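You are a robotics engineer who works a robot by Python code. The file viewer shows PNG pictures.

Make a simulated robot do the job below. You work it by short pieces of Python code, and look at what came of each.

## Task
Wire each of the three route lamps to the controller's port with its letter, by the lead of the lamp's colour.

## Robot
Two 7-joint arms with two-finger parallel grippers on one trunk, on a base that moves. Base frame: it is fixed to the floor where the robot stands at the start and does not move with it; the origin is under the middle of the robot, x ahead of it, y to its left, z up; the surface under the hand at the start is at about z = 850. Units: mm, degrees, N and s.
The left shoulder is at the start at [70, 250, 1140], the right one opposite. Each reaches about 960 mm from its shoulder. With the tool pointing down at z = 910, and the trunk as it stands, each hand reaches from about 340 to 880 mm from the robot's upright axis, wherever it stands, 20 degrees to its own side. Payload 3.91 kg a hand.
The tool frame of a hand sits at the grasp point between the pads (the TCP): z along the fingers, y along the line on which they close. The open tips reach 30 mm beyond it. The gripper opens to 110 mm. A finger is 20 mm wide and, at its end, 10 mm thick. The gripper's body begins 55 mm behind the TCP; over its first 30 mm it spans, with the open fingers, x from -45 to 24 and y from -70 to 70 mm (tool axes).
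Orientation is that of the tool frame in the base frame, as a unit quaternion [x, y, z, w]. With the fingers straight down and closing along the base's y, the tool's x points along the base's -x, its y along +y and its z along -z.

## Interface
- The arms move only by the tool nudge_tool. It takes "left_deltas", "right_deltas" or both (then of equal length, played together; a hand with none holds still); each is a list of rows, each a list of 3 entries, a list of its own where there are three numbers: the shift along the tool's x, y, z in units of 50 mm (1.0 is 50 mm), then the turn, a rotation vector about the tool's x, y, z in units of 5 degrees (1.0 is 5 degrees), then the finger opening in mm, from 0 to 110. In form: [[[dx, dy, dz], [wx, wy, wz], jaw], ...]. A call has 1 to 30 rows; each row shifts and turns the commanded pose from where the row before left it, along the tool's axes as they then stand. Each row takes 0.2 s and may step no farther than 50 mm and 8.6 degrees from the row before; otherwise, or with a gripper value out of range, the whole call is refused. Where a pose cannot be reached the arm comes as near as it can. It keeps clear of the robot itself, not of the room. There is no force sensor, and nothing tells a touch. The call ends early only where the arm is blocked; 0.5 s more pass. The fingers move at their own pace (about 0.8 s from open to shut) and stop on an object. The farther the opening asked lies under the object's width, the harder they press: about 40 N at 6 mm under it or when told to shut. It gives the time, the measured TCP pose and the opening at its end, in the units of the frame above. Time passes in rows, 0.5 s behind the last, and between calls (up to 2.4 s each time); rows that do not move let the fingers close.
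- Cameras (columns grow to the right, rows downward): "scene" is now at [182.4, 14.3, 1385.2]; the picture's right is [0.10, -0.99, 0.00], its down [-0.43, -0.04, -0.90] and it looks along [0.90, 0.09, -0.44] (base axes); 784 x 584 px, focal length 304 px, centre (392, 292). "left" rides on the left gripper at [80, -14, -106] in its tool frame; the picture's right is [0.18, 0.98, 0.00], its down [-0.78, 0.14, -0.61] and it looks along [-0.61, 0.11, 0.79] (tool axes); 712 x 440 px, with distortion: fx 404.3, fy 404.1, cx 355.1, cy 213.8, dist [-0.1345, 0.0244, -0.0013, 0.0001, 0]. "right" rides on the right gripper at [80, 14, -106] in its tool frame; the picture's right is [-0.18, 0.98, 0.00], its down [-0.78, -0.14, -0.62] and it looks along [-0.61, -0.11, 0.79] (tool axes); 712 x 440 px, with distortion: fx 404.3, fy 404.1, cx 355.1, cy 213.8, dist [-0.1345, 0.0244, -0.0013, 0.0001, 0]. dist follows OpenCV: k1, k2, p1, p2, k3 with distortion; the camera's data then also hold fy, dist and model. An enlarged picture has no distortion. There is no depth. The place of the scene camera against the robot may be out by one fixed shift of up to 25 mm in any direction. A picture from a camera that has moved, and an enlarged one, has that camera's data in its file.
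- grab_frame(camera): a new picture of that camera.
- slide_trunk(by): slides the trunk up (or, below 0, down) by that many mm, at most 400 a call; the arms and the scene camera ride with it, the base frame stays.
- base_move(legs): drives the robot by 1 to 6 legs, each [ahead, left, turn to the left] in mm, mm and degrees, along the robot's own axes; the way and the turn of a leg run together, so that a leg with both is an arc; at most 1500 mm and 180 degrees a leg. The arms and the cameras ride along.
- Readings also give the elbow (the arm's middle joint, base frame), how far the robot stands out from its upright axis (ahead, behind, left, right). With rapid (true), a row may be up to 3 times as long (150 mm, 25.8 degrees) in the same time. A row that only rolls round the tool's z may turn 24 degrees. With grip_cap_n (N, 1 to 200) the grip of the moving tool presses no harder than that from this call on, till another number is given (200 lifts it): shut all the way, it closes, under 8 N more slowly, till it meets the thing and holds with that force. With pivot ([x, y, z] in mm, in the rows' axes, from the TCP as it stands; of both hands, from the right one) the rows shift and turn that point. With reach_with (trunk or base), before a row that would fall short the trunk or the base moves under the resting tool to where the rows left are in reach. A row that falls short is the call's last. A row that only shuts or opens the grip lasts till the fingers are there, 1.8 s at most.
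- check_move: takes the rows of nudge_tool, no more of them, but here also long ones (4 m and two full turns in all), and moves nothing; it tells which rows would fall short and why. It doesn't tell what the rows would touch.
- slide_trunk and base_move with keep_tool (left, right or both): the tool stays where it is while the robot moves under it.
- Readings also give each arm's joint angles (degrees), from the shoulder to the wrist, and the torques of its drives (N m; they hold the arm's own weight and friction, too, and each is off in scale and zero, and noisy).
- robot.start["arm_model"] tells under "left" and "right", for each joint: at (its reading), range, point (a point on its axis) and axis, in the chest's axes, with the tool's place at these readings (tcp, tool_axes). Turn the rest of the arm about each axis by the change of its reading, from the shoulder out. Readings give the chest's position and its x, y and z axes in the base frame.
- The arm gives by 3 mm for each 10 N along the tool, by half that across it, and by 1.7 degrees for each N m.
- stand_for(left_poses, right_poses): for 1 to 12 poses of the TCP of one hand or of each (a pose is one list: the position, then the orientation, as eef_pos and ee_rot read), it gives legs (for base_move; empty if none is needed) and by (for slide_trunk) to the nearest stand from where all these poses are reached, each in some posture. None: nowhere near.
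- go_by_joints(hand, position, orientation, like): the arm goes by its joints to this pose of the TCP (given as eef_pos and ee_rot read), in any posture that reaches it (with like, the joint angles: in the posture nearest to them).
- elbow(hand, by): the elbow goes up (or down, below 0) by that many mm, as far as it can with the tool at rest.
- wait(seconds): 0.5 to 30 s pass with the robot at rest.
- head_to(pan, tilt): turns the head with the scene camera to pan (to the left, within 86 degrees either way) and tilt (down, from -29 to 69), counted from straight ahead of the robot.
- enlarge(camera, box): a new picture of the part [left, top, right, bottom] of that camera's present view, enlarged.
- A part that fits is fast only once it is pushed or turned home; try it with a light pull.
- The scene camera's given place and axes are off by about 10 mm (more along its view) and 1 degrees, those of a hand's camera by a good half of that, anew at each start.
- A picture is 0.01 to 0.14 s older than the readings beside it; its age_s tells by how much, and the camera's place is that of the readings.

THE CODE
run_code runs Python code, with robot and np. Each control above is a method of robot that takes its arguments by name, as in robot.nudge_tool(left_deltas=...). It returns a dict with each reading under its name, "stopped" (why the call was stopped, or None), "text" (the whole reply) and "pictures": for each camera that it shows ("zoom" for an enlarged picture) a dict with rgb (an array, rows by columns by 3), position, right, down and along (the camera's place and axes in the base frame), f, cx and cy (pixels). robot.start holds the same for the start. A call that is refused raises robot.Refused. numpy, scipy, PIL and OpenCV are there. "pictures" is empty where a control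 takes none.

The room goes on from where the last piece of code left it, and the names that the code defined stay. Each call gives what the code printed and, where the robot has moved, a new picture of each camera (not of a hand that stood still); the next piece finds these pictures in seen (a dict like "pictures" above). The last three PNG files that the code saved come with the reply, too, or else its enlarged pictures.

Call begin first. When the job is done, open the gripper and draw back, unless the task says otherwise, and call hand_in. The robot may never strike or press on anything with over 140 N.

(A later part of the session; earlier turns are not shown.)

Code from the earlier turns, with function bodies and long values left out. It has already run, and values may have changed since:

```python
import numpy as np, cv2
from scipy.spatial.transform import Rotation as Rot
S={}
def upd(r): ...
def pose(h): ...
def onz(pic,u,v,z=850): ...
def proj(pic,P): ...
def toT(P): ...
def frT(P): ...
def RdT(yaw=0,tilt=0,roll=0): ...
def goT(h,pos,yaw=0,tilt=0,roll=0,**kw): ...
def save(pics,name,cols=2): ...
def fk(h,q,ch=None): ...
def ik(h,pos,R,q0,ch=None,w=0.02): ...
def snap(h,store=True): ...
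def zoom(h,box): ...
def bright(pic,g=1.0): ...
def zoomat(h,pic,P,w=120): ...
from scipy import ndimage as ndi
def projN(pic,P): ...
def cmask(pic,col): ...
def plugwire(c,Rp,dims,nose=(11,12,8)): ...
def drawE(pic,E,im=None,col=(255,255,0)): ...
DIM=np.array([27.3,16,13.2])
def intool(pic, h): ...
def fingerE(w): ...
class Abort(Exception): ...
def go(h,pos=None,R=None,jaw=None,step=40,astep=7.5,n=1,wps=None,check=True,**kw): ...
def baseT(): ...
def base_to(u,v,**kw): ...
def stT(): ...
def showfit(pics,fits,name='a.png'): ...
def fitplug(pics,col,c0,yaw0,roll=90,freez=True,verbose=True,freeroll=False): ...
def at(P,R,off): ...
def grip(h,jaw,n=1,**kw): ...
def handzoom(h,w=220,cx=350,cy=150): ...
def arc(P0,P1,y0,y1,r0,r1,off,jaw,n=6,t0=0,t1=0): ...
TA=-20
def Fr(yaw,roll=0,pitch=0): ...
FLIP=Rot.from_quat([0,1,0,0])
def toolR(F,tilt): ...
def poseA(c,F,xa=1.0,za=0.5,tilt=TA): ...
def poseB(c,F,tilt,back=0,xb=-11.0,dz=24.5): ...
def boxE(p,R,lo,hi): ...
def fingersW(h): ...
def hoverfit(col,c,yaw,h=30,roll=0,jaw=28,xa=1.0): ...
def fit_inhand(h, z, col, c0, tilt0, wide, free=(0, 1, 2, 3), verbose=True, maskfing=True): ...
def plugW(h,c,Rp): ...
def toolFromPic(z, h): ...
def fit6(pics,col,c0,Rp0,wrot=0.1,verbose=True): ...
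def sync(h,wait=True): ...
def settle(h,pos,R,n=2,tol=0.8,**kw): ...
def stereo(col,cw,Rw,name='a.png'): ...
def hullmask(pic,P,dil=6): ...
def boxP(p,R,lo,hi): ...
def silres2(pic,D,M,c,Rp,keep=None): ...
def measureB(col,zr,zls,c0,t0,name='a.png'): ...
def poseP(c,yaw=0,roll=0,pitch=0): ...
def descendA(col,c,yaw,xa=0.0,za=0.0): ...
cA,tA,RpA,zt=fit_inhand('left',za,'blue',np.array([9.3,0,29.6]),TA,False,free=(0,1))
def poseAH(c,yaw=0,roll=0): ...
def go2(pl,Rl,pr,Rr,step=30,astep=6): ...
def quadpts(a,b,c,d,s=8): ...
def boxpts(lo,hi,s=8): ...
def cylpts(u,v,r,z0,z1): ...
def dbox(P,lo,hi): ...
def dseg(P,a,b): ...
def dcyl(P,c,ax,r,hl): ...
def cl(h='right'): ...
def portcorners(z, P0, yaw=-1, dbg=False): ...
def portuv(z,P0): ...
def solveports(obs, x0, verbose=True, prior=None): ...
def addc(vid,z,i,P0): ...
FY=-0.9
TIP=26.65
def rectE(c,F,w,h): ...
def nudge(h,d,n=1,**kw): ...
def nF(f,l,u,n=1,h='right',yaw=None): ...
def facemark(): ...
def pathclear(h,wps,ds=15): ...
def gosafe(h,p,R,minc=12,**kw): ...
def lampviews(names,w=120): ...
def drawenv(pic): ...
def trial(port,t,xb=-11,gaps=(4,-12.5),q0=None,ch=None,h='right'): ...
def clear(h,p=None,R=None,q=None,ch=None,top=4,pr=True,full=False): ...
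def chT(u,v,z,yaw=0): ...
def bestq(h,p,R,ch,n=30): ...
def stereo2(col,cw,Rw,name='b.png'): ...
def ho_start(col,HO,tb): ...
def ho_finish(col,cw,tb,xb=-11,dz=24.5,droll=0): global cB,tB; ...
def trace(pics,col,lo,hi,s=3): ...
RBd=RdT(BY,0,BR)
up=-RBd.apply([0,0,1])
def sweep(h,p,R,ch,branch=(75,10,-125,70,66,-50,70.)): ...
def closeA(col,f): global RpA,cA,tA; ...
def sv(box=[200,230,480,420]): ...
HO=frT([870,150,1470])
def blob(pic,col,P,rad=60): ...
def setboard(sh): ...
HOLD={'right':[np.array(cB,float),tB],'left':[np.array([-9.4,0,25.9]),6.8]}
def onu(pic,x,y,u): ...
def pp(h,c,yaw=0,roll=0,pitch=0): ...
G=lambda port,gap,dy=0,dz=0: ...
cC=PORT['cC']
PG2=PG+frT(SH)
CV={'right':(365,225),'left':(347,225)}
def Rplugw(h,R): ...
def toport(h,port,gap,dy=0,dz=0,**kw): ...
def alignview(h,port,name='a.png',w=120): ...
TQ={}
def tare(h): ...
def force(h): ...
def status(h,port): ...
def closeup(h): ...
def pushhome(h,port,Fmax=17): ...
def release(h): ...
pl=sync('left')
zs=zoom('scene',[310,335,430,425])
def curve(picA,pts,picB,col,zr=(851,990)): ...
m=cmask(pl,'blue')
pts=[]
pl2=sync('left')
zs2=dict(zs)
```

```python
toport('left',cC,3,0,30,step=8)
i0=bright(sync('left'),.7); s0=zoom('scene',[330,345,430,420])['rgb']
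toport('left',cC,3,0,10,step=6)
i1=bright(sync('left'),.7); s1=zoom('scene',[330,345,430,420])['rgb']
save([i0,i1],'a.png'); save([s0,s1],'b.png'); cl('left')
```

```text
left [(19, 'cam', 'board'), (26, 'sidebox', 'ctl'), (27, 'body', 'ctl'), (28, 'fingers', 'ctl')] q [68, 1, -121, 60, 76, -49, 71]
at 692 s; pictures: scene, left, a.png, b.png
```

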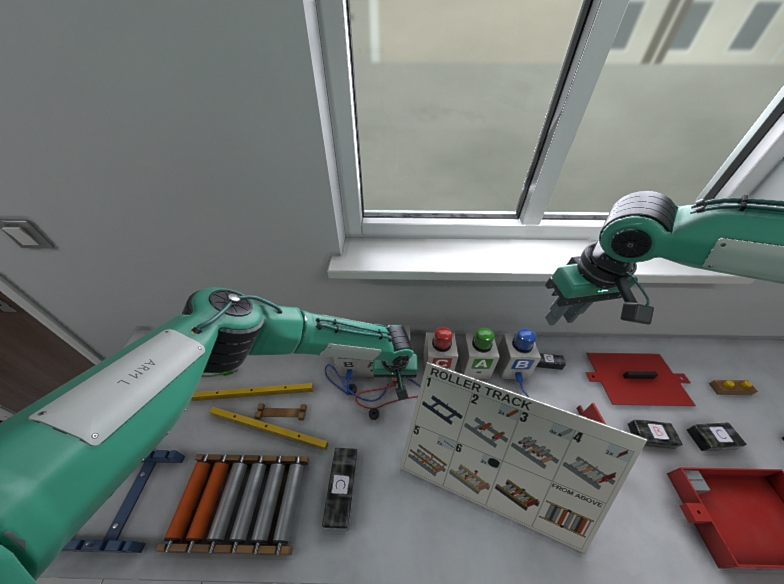

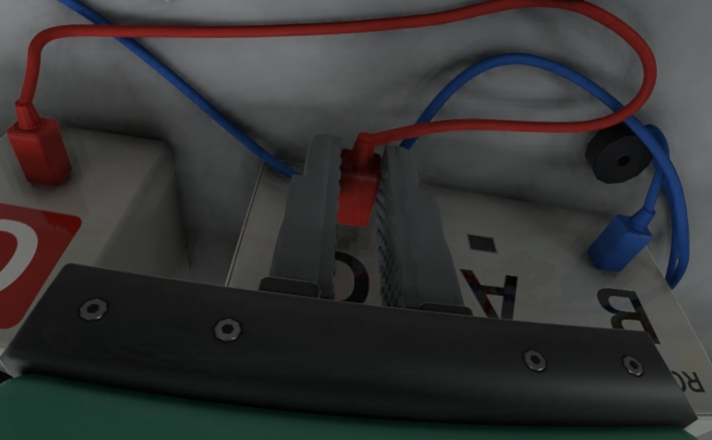

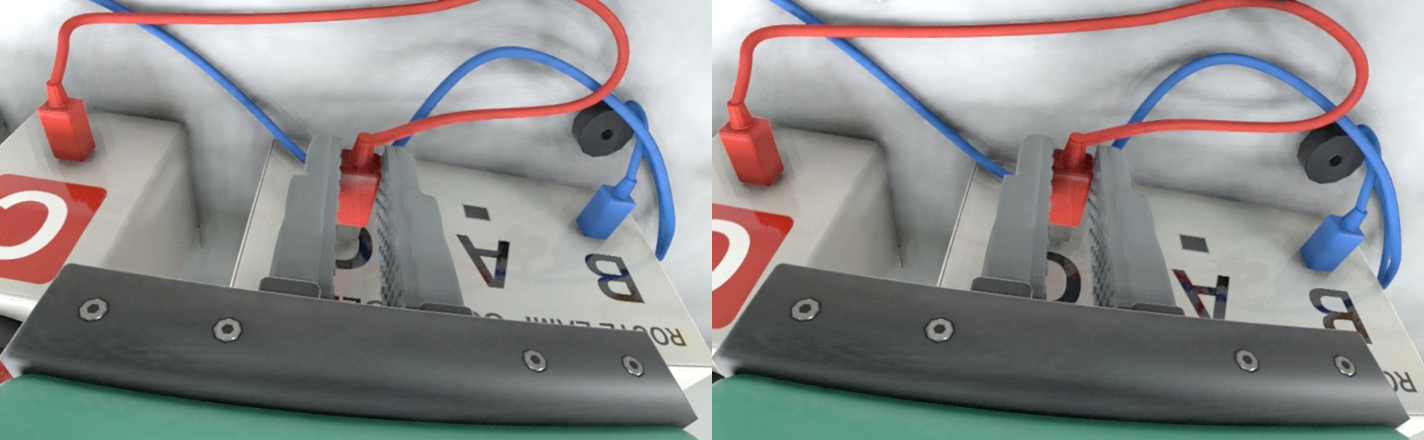

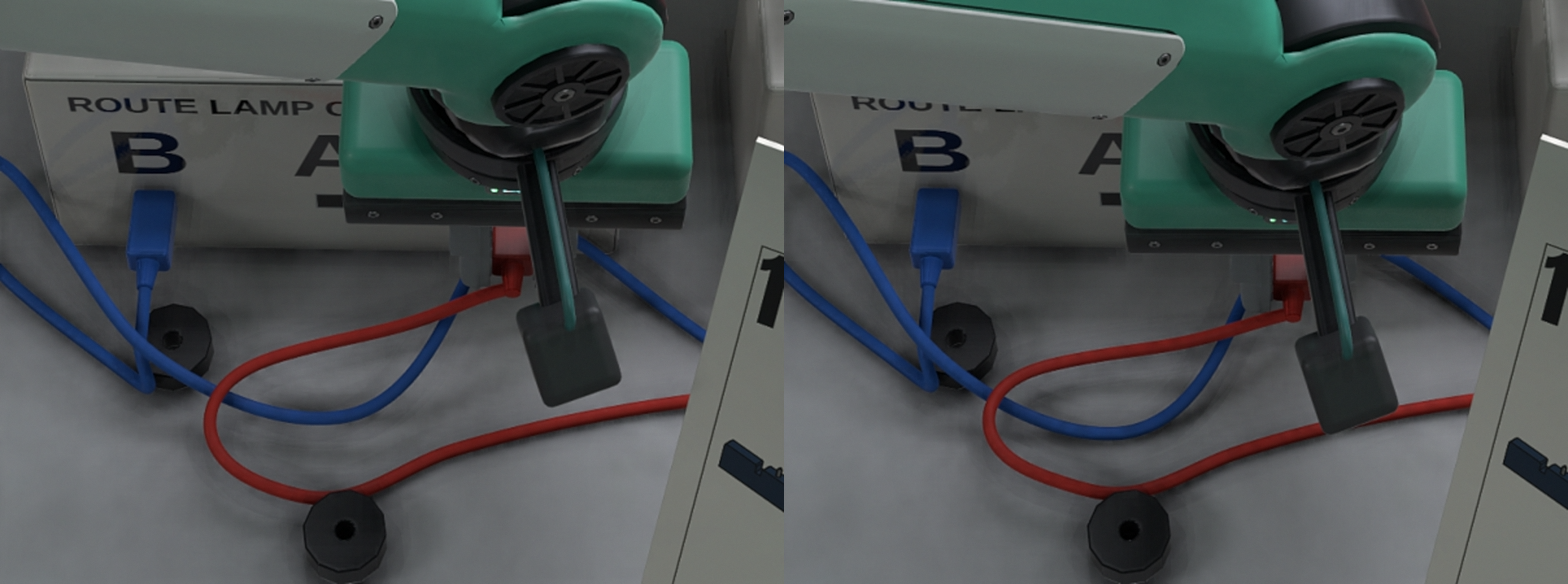

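```python
print(pathclear('left',[pp('left',G(cC,3.5,0,-6),FY)]))
toport('left',cC,3.5,0,-6,step=5,n=1)
i0=bright(sync('left'),.7); c0_=closeup('left')
print(toport('left',cC,4,0,0,step=5))
z=alignview('left',cC); tare('left')
save([i0,c0_],'b.png'); cl('left')
```

```text
worst at [ 830.7 -459.2  909.6] left [(10, 'sidebox', 'ctl'), (15, 'cam', 'board'), (24, 'body', 'ctl')] q [66, 0, -121, 56, 77, -48, 69]
10.437675285588316
[ 0.7 -0.9  1.3]
gap 3.4 off (lat,up) [-0.8  1.3] angles [ 0.3 -0.1 -0.1]
left [(15, 'cam', 'board'), (17, 'sidebox', 'ctl'), (25, 'body', 'ctl'), (29, 'fingers', 'ctl')] q [67, 1, -121, 58, 75, -49, 71]
at 697 s; pictures: scene, left, a.png, b.png
```

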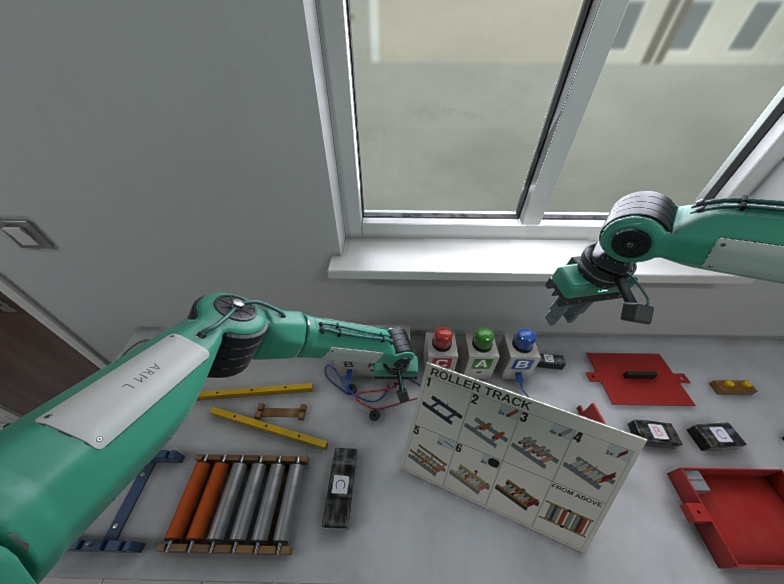

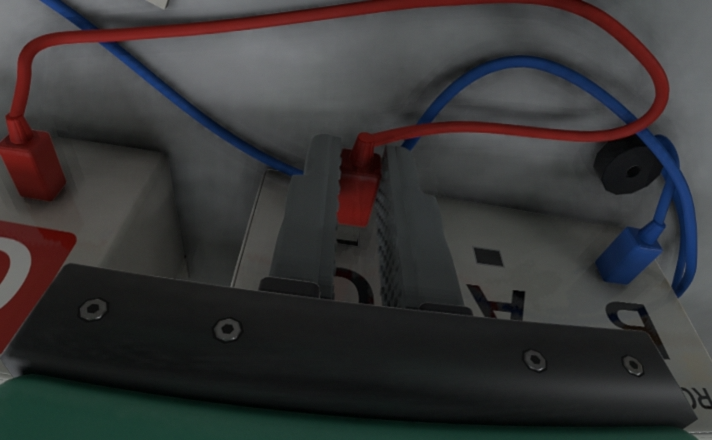

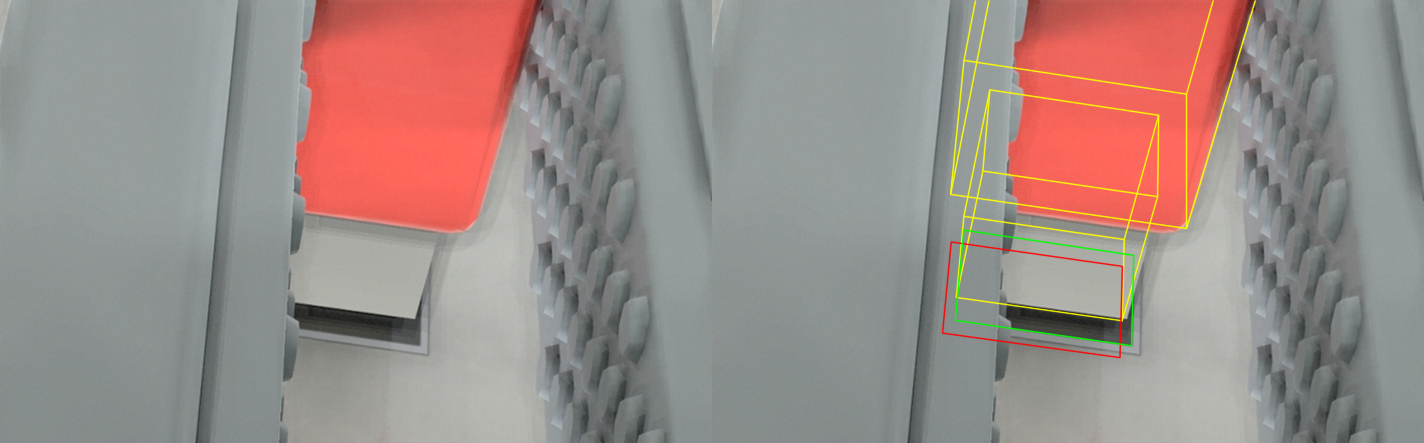

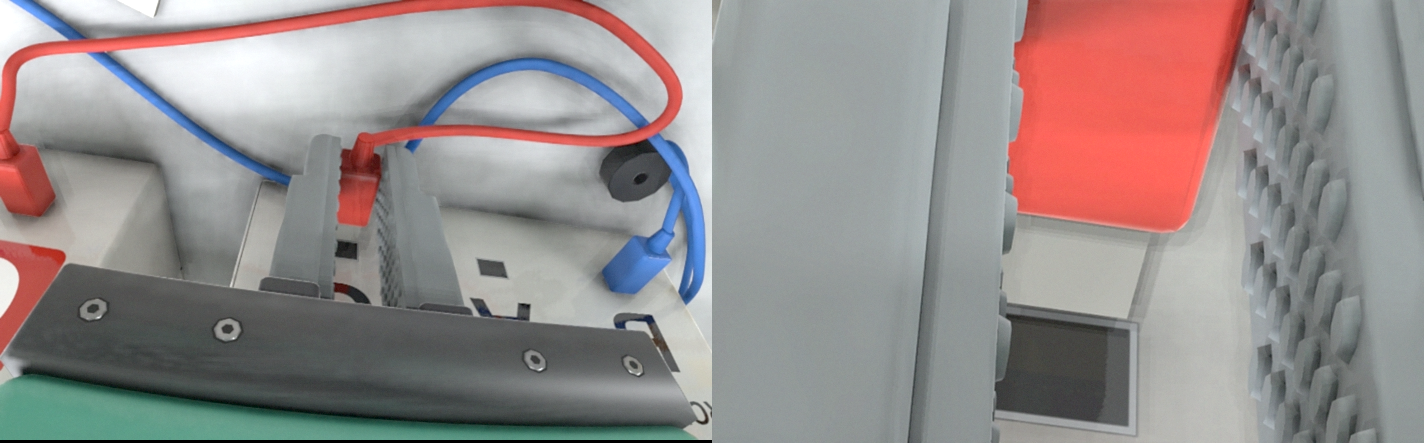

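```python
nF(1.5,1.2,-0.2,h='left'); z=alignview('left',cC,'b.png'); tare('left')
nF(2.5,0,0,n=2,h='left'); status('left',cC); i1=closeup('left')
nF(2.5,0,0,n=2,h='left'); status('left',cC); i2=closeup('left')
save([i1,i2],'a.png'); cl('left')
```

```text
gap 1.9 off (lat,up) [-0.1  0.9] angles [ 0.3 -0.1 -0.1]
depth 0.8 lat,up [-0.3  0.8] ang [ 0.2 -0.1 -0.1] F 0.0 w 14.8
depth 2.2 lat,up [ 0.8 -0.5] ang [ 0.3  0.3 -0.1] F 3.5 w 14.8
left [(15, 'sidebox', 'ctl'), (17, 'cam', 'board'), (18, 'body', 'ctl'), (23, 'fingers', 'ctl')] q [66, 0, -120, 56, 76, -49, 69]
at 701 s; pictures: scene, left, b.png, a.png
```

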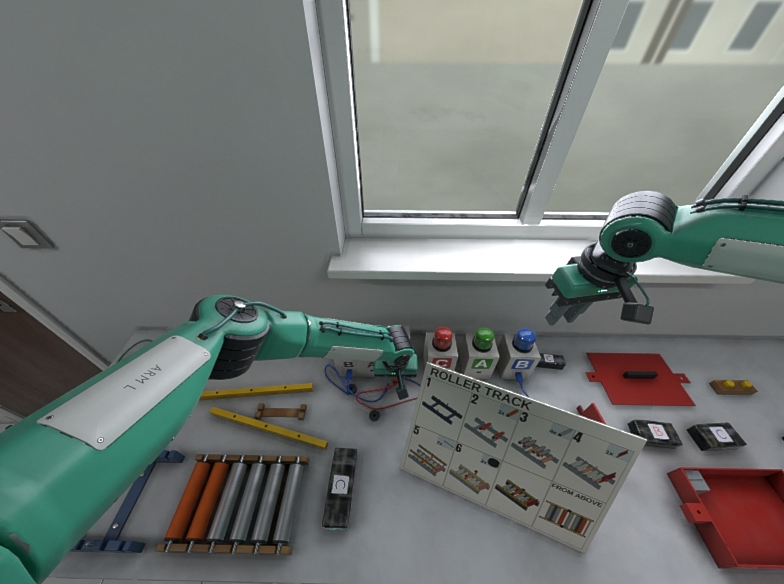

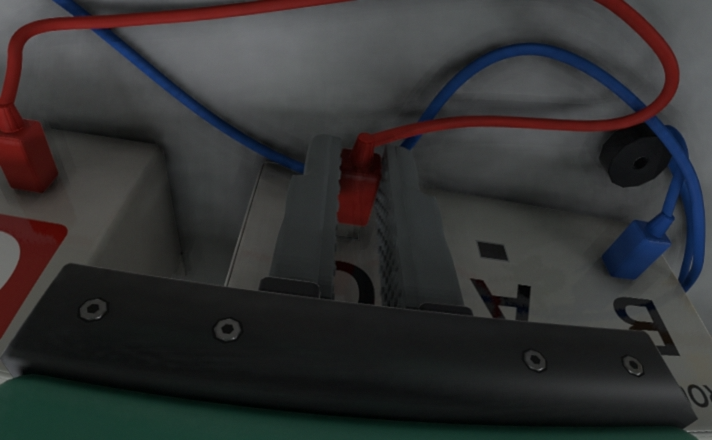

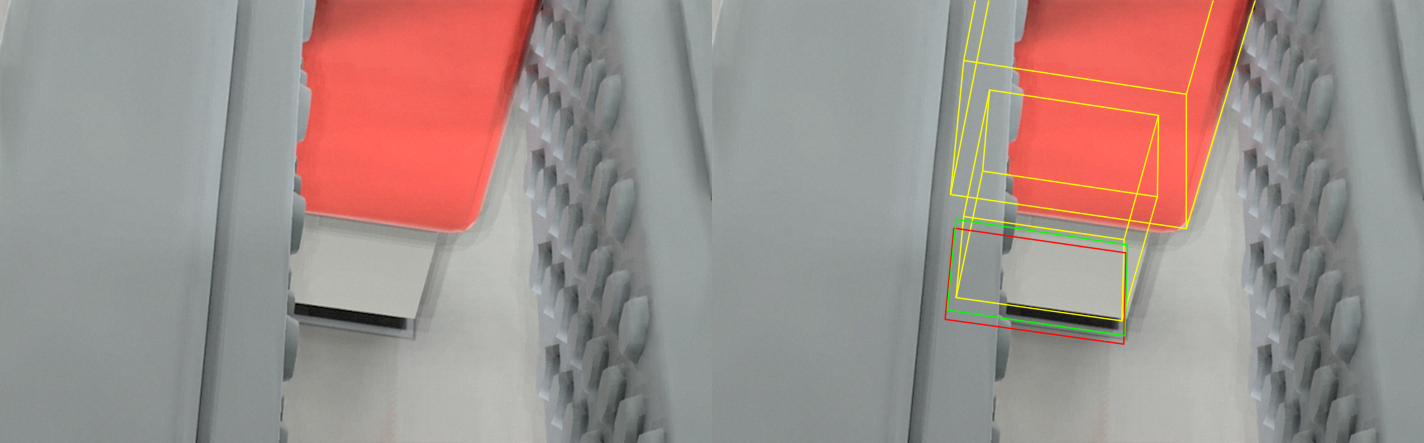

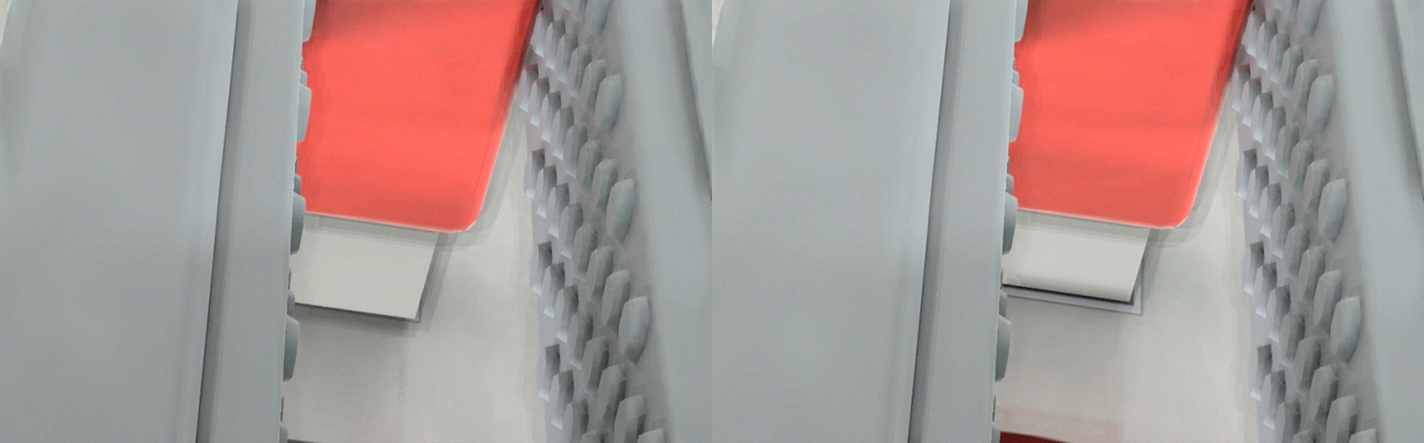

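```python
nF(1.0,0,-0.6,h='left'); status('left',cC)
pushhome('left',cC); cl('left')
```

```text
depth 2.4 lat,up [ 0.7 -0.5] ang [ 0.4  0.2 -0.1] F 3.1 w 14.8
depth 6.1 lat,up [ 0.6 -0.3] ang [ 0.3  0.1 -0. ] F 3.2 w 14.8
depth 7.7 lat,up [-1.3 -0.5] ang [ 0.3  0.5 -0. ] F 7.6 w 14.8
depth 7.8 lat,up [ 0.3 -0. ] ang [0.2 0.6 0.1] F 12.3 w 14.8
depth 13.4 lat,up [-1.1 -0.9] ang [0.3 0.7 0.1] F 11.9 w 14.8
depth 12.9 lat,up [-1.3 -0.3] ang [0.4 0.9 0.1] F 18.1 w 14.8
pull
depth 11.8 lat,up [ 0.5 -0.7] ang [ 0.2 -0.4 -0.2] F -7.6 w 14.8
reseat
depth 12.8 lat,up [-0.4 -0.3] ang [0.3 1.1 0. ] F 22.6 w 14.8
depth 12.9 lat,up [-0. -1.] ang [ 0.2 -0.3 -0.1] F -5.4 w 14.8
left [(8, 'body', 'ctl'), (12, 'fingers', 'ctl'), (13, 'sidebox', 'ctl'), (22, 'cam', 'board')] q [66, 0, -120, 54, 77, -49, 67]
at 713 s; pictures: scene, left, a.png
```

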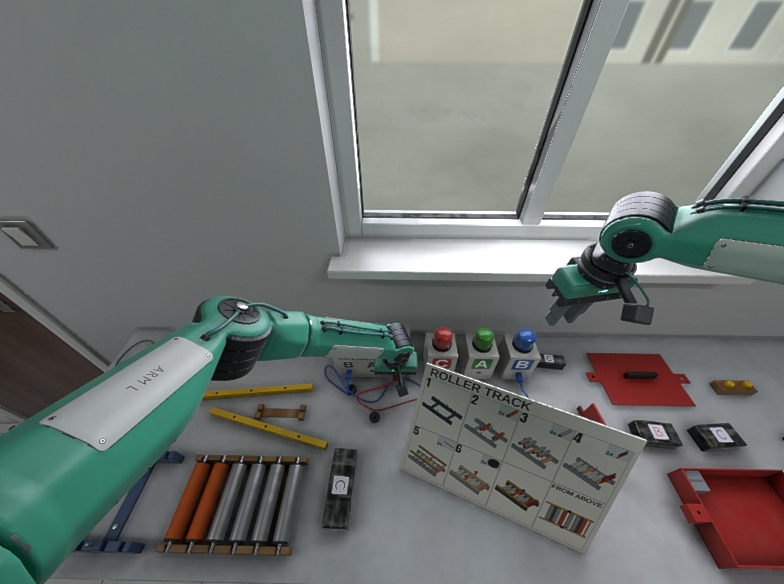

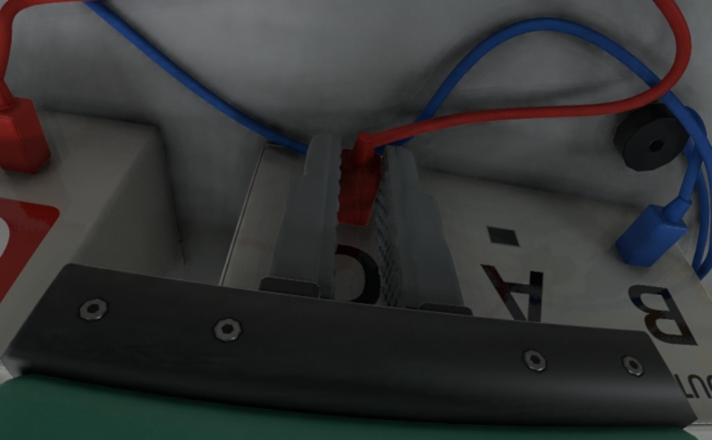

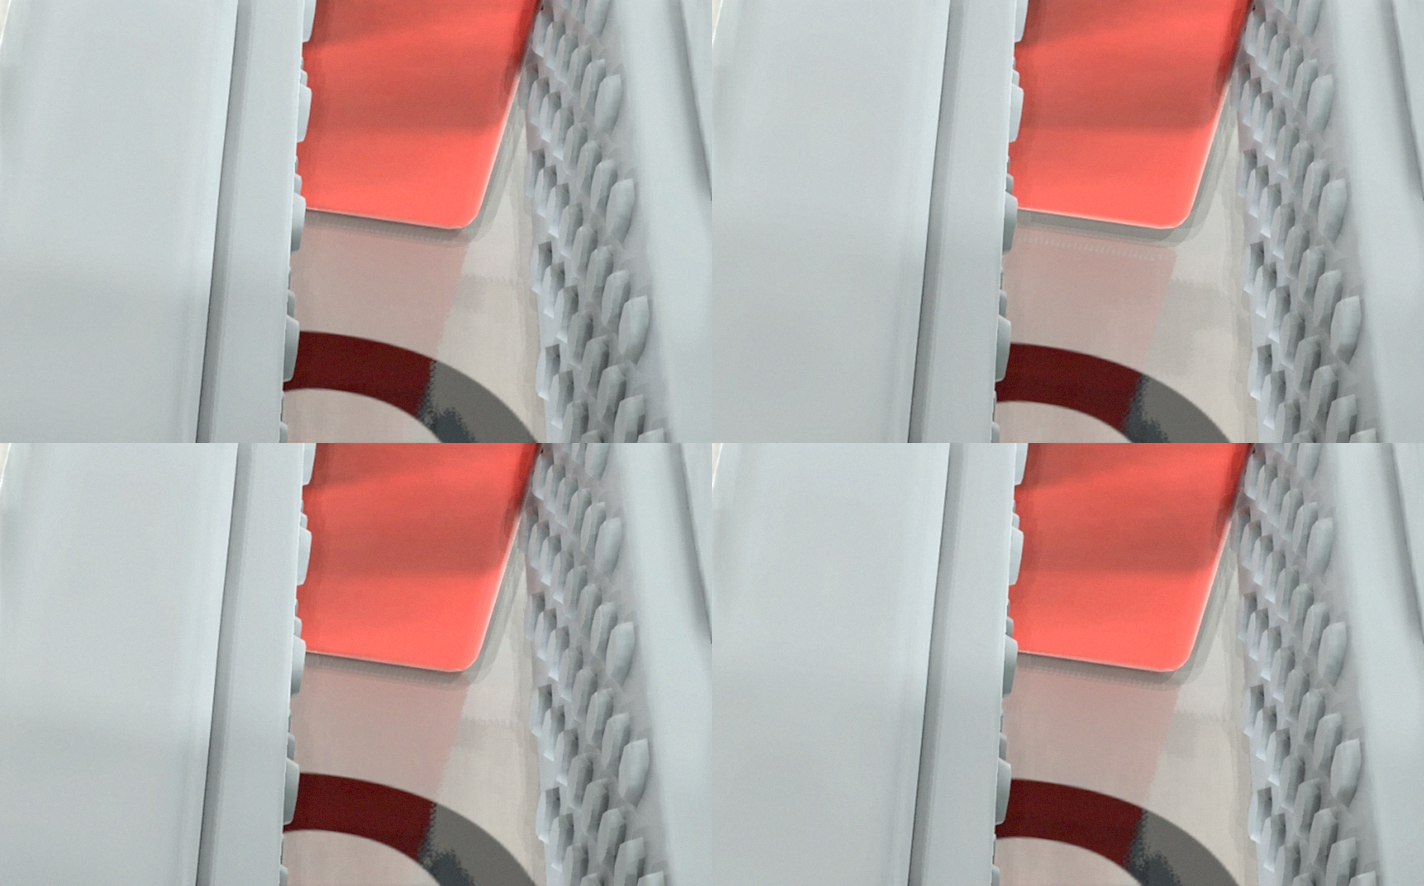

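```python
nF(4.5,0,0,n=2,h='left'); status('left',cC)
release('left')
w0=pp('left',G(cC,-10,0,30),FY); w1=pp('left',G(cC,5,30,70),FY); w2=pp('left',G(cC,20,60,170),FY)
pathclear('left',[w0]); go('left',*w0,step=6)
i0=bright(sync('left'),.7)
gosafe('left',*w1,step=12); i1=bright(sync('left'),.7)
gosafe('left',*w2,step=20); 
goT('left',[820,-330,1200],0,7,step=25)
save([i0,i1],'a.png'); upd(robot.wait(seconds=1)); save([zoom('scene',[310,330,470,450])],'b.png',1)
```

```text
depth 13.9 lat,up [-0.8 -0.6] ang [ 0.2  0.  -0.1] F 3.1 w 14.8
worst at [ 846.6 -459.2  930.4] left [(13, 'fingers', 'ctl'), (19, 'body', 'ctl'), (20, 'cam', 'board')] q [67, 0, -119, 55, 78, -50, 67]
worst at [ 838.4 -449.7  958.4] left [(21, 'fingers', 'ctl'), (33, 'cam', 'board'), (47, 'wrist', 'board')] q [71, 4, -120, 64, 77, -51, 71]
left [(28, 'fingers', 'ctl'), (46, 'body', 'board'), (59, 'cam', 'board')] q [75, 8, -121, 73, 76, -52, 75]
worst at [ 828.2 -424.2 1000.1] left [(31, 'fingers', 'ctl'), (44, 'body', 'board'), (67, 'cam', 'board')] q [76, 9, -121, 75, 76, -53, 75]
left [(64, 'body', 'board'), (99, 'fingers', 'ctl'), (111, 'fingers', 'board')] q [86, 16, -120, 90, 77, -58, 80]
at 723 s; pictures: scene, left, a.png, b.png
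```

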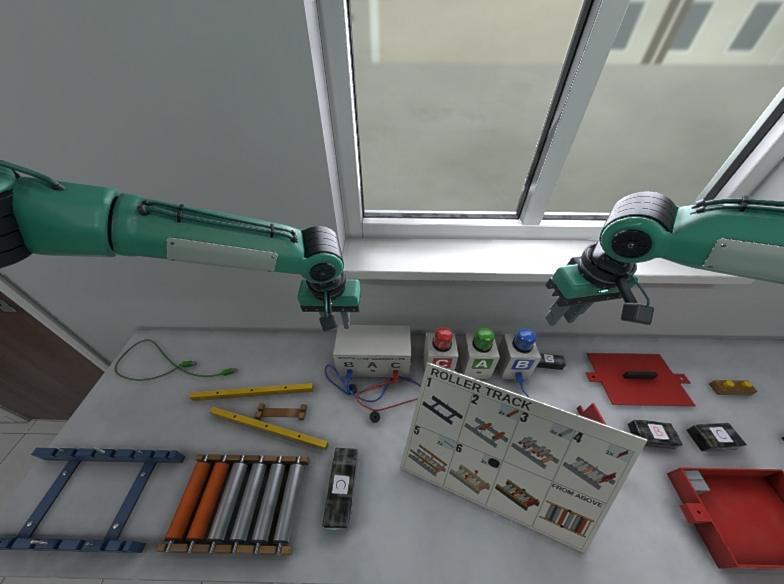

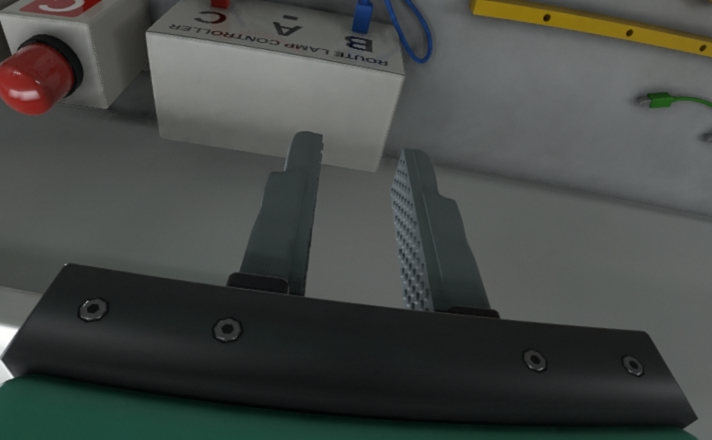

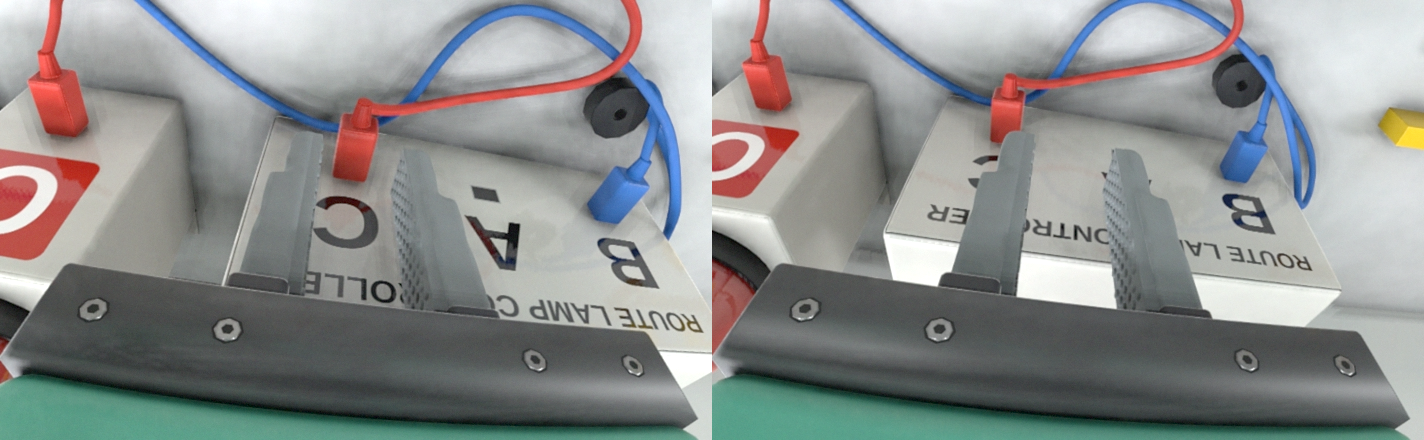

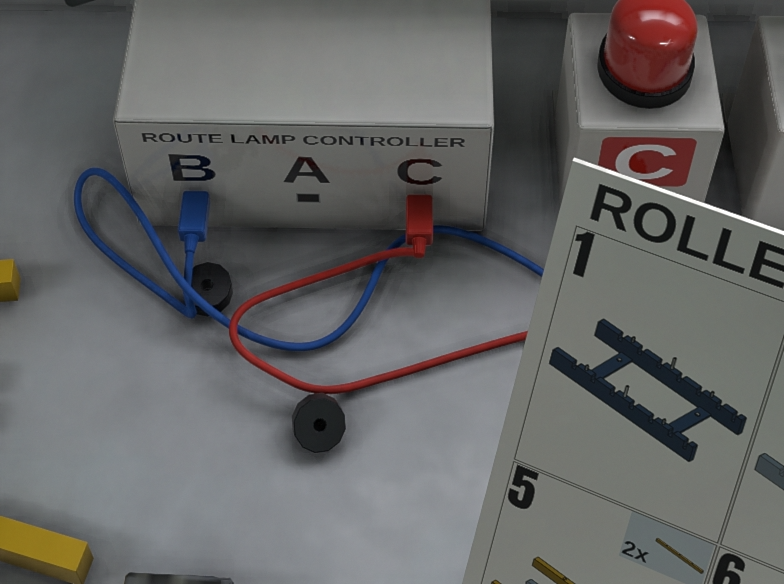

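```python
print(toT(HO), toT(S['chest position']), TA, cA)
def chS(u,v,z): return chT(u+(toT(S['chest position'])[0]-baseT()[0][0]),v,z)
qL=np.array(S['left_joint angles']); qR=np.array(S['right_joint angles'])
for st in[(202,-111,1370),(215,-50,1370),(215,0,1370),(215,-50,1300)]:
    ch=chS(*st); print(st)
    for c,yw in[((885,45,859),-95),((910,170,859),-100)]:
        p,R=poseA(frT(c),Fr(yw)); q,e=ik('left',p,R,np.array([80,10,-110,60,90,-70,-20.]),ch); print(round(e,1),end=' '); clear('left',p,R,q,ch,top=2)
```

```text
[ 870.  150. 1470.] [ 240.8 -438.7 1505.9] -20 [10.6  0.1 30. ]
(202, -111, 1370)
0.0 left [(10, 'fingers', 'bars'), (56, 'body', 'bars')] q [76, 8, -120, 56, 82, -71, -39]
0.0 left [(50, 'fingers', 'bars'), (56, 'body', 'bars')] q [77, 20, -121, 58, 80, -65, -52]
(215, -50, 1370)
0.0 left [(10, 'fingers', 'bars'), (56, 'body', 'bars')] q [75, 2, -120, 53, 83, -73, -36]
0.0 left [(50, 'fingers', 'bars'), (56, 'body', 'bars')] q [77, 15, -122, 59, 80, -67, -46]
(215, 0, 1370)
0.0 left [(10, 'fingers', 'bars'), (56, 'body', 'bars')] q [74, -5, -119, 46, 84, -75, -37]
0.0 left [(50, 'fingers', 'bars'), (56, 'body', 'bars')] q [77, 9, -121, 56, 81, -69, -45]
(215, -50, 1300)
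0.0 left [(10, 'fingers', 'bars'), (56, 'body', 'bars')] q [82, 6, -118, 62, 84, -77, -34]
0.0 left [(50, 'fingers', 'bars'), (56, 'body', 'bars')] q [84, 19, -120, 68, 81, -72, -45]
at 723 s; pictures: none, as the robot has not moved
```

```python
ch=chS(205,-50,1400)
for ho in[(830,-50,1150),(850,-50,1100),(800,-50,1100)]:
    H=frT(ho)
    p,R=poseAH(H,0,-45); q,e=ik('left',p,R,qL,ch); print(ho,round(e,1),end=' '); clear('left',p,R,q,ch,top=2)
    for tb in(10,12):
        p,R=poseB(H,Fr(0,45),tb); q,e=ik('right',p,R,qR,ch); print('   ',round(e,1),end=' '); clear('right',p,R,q,ch,top=2)
go2(frT([820,-260,1250]),RdT(-45,0),frT([780,-740,1330]),RdT(0,7),step=30)
base_to(205,-50)
upd(robot.slide_trunk(by=-110)); stT()
```

```text
(830, -50, 1150) 0.0 left [(91, 'wrist', 'wall'), (116, 'flange', 'wall')] q [77, 24, -83, 70, 126, -74, 29]
    0.0 right [(195, 'body', 'sill'), (196, 'sidebox', 'sill')] q [85, 36, -99, 100, 98, -35, 61]
    0.0 right [(200, 'body', 'sill'), (200, 'sidebox', 'sill')] q [85, 36, -99, 102, 93, -33, 66]
(850, -50, 1100) 0.0 left [(73, 'wrist', 'wall'), (96, 'flange', 'wall')] q [73, 20, -83, 61, 124, -75, 23]
    0.0 right [(165, 'wrist', 'sill'), (175, 'sidebox', 'sill')] q [80, 34, -99, 94, 99, -33, 55]
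    0.0 right [(172, 'wrist', 'sill'), (178, 'sidebox', 'sill')] q [80, 34, -100, 95, 95, -31, 59]
(800, -50, 1100) 0.0 left [(121, 'wrist', 'wall'), (146, 'flange', 'wall')] q [73, 26, -85, 75, 124, -69, 28]
    0.0 right [(193, 'forearm', 'board'), (200, 'body', 'ctl')] q [81, 37, -101, 104, 89, -31, 67]
    0.0 right [(191, 'forearm', 'board'), (201, 'body', 'ctl')] q [80, 37, -100, 105, 83, -30, 72]
base (array([204.4, -52.8]), 9.8)
left [ 790.   125.4 1141.1] yaw,tilt,roll [-44.9   0.1  -0.2] w 27.8 q [100.9, 37.2, -114.3, 101.3, 95.5, -71.0, 16.5] elbow [ 597.4  426.7 1453.3]
right [ 749.6 -353.  1219.9] yaw,tilt,roll [ 0.1  6.9 -0.1] w 25.8 q [110.5, 58.5, -113.2, 114.6, 91.5, -76.6, 54.3] elbow [ 486.2 -634.  1466.5]
base (array([204.5, -52.7]), 9.8) chest z 1396.2 clock 729.9
at 730 s; pictures: scene, right, left
```

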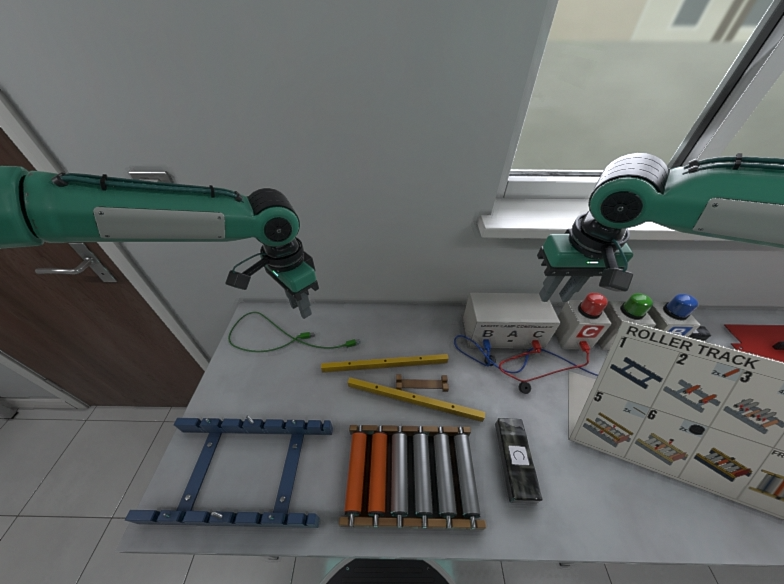

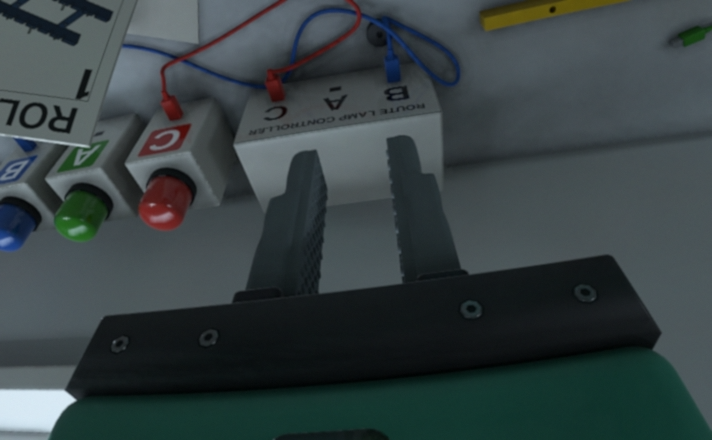

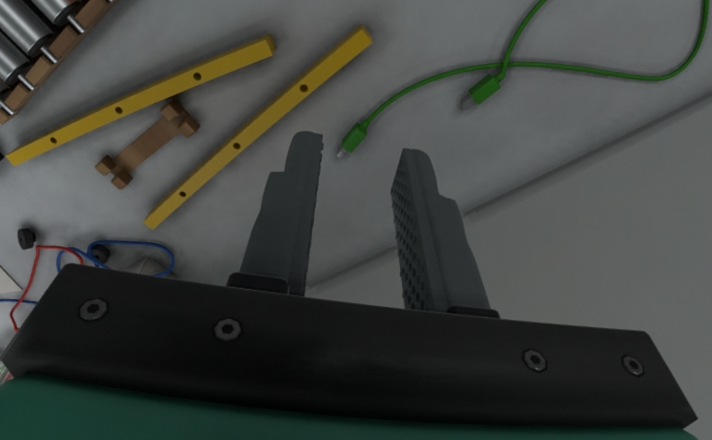

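```python
pic0=sync('left')
g2=blob(pic0,'green',frT([910,170,858])); g1=blob(pic0,'green',frT([885,45,858])); print(toT(g1),toT(g2))
za=zoomat('left',pic0,g2,130); zb=zoomat('left',pic0,g1,130)
goT('left',[900,130,990],-85,-15,jaw=60,step=25)
pic1=sync('left'); zc=zoomat('left',pic1,g2,170); zd=zoomat('left',pic1,g1,170)
for roll in(90,0):
    print(roll); f2=fitplug([za,zc],'green',g2,-80,roll=roll); f1=fitplug([zb,zd],'green',g1,-80,roll=roll)
save([bright(z,.8) for z in(za,zb,zc,zd)],'a.png')
```

```text
[885.8  63.8 858. ] [912.6 200.6 858. ]
90
green [914.6 193.1 858.5] yaw -80.5 droll,pitch [0. 0.] med 0.17
green [887.1  55.9 859.8] yaw -71.4 droll,pitch [0. 0.] med 0.15
0
green [916.2 193.2 854.3] yaw -80.6 droll,pitch [0. 0.] med 0.87
green [888.3  53.8 855.7] yaw -71.6 droll,pitch [0. 0.] med 0.64
at 734 s; pictures: scene, left, a.png
```

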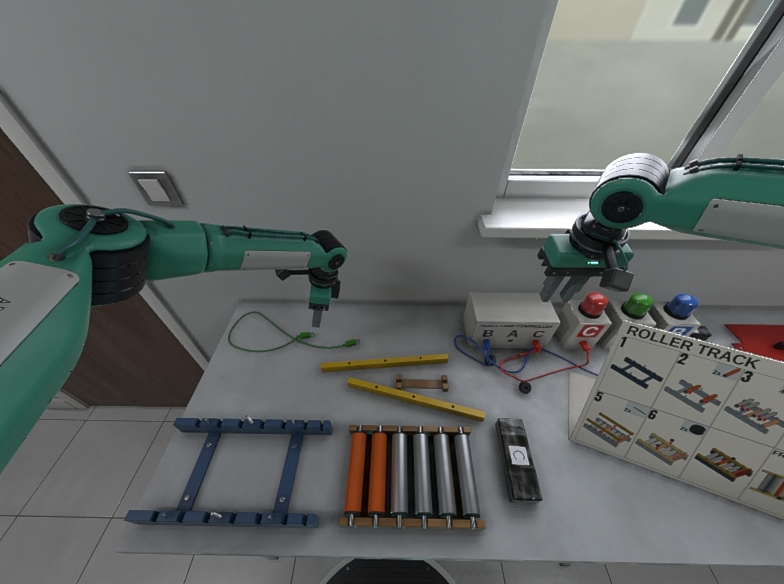

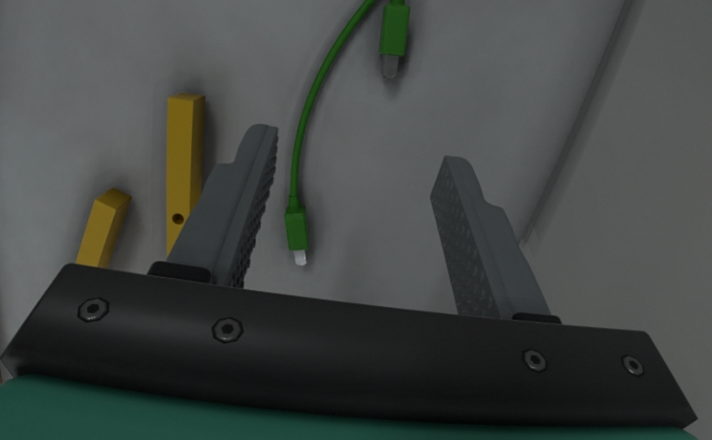

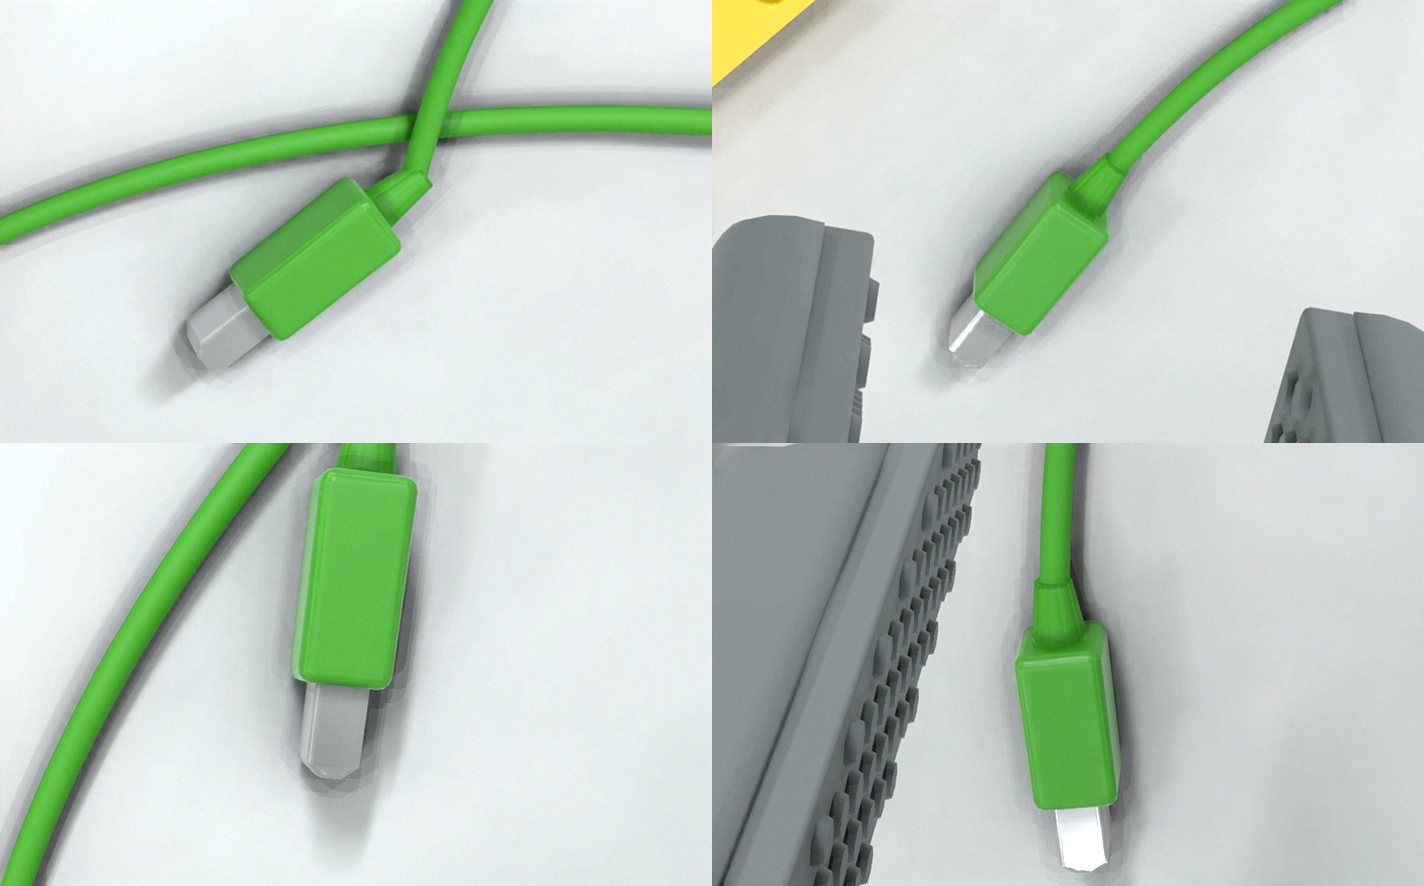

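```python
cG2=frT([914.6,193.1,859.0]); cG1=frT([887.1,55.9,859.0])
f,z=hoverfit('green',cG2,-80.5,jaw=26)
f,z2=descendA('green',f[0],f[1])
showfit([z2],[f]); stT()
```

```text
green [913.9 193.  859. ] yaw -80.6 droll,pitch [0. 0.] med 0.12
settle [ 0.1 -0.8  0.4]
green [914.9 191.7 859. ] yaw -80.3 droll,pitch [0. 0.] med 0.14
in left [ 9.4  0.8 30.1]
left [917.1 172.8 884.2] yaw,tilt,roll [-80.6 -19.7   0.2] w 25.5 q [73.3, 10.9, -120.7, 42.8, 88.2, -68.9, -40.8] elbow [ 650.6  256.7 1274.1]
right [ 749.4 -354.1 1218. ] yaw,tilt,roll [ 0.1  6.9 -0.1] w 25.8 q [110.1, 58.7, -112.9, 114.8, 91.2, -76.7, 54.4] elbow [ 484.1 -631.  1469.1]
base (array([204.5, -52.7]), 9.8) chest z 1397.6 clock 739.6
at 740 s; pictures: scene, left, a.png
```

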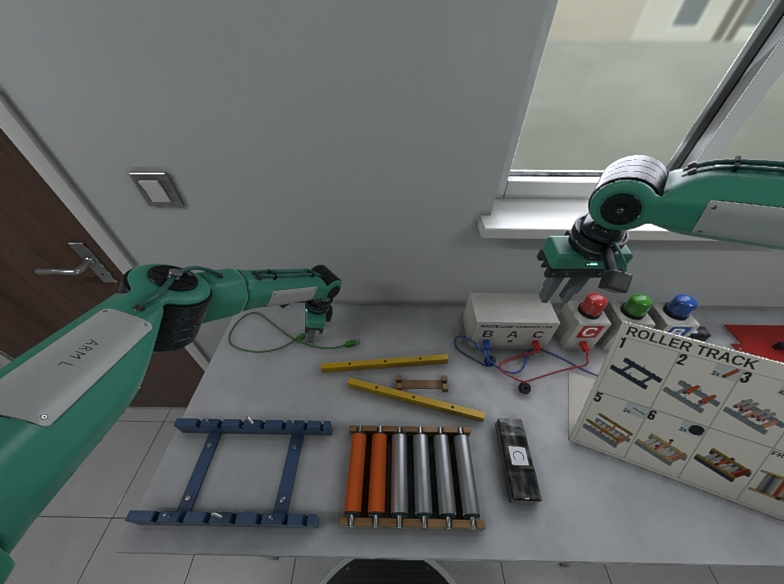

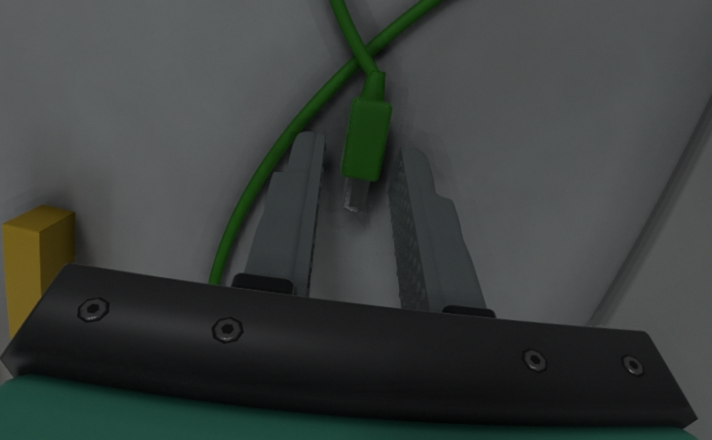

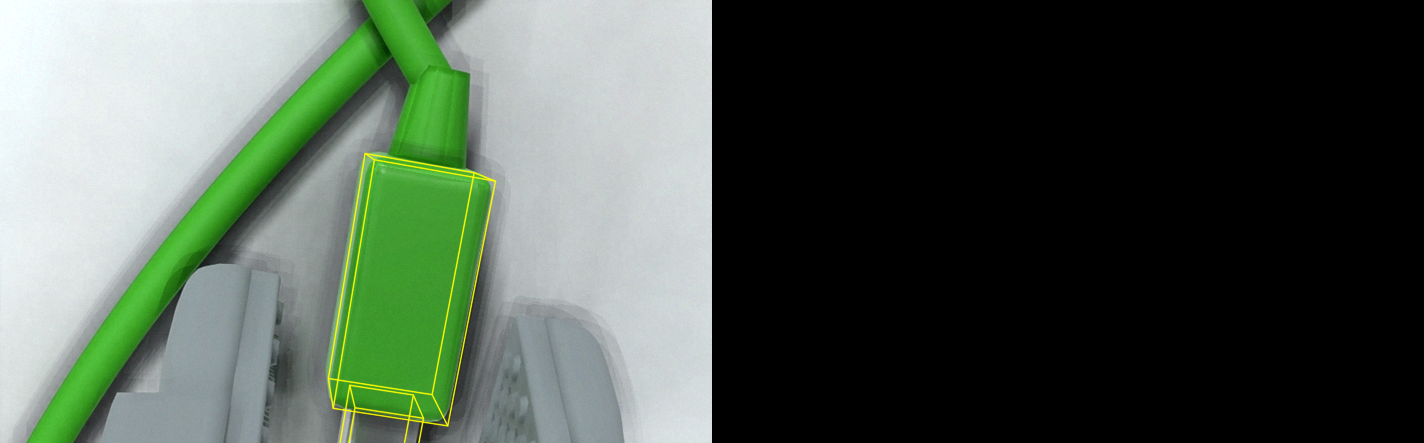

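```python
p,R=pose('left'); nudge('left',R.apply([-0.8,0.6,0])); upd(robot.wait(seconds=.5))
im=closeA('green',f)
nudge('left',[0,0,40],n=4)
sync('left'); p,R=pose('left')
go('left',*poseAH(frT([860,150,1020]),-50,0),step=20)
save([im],'a.png',1); save([sv([200,260,460,420])],'b.png',1); stT()
```

```text
before [10.4  0.6 30.2]
width 12.8
in hand left [10.3  0.1 30.2] tilt -20.0 med 0.21
left [ 872.4  133.7 1045.9] yaw,tilt,roll [-49.8 -20.    0. ] w 12.8 q [90.0, 18.4, -118.9, 66.4, 100.6, -83.5, -4.0] elbow [ 661.8  307.1 1386.2]
right [ 749.5 -353.7 1218. ] yaw,tilt,roll [ 0.1  6.9 -0.1] w 25.8 q [110.1, 58.7, -112.9, 114.7, 91.2, -76.6, 54.4] elbow [ 484.1 -631.  1469.1]
base (array([204.5, -52.7]), 9.8) chest z 1397.5 clock 745.1
at 745 s; pictures: scene, left, a.png, b.png
```

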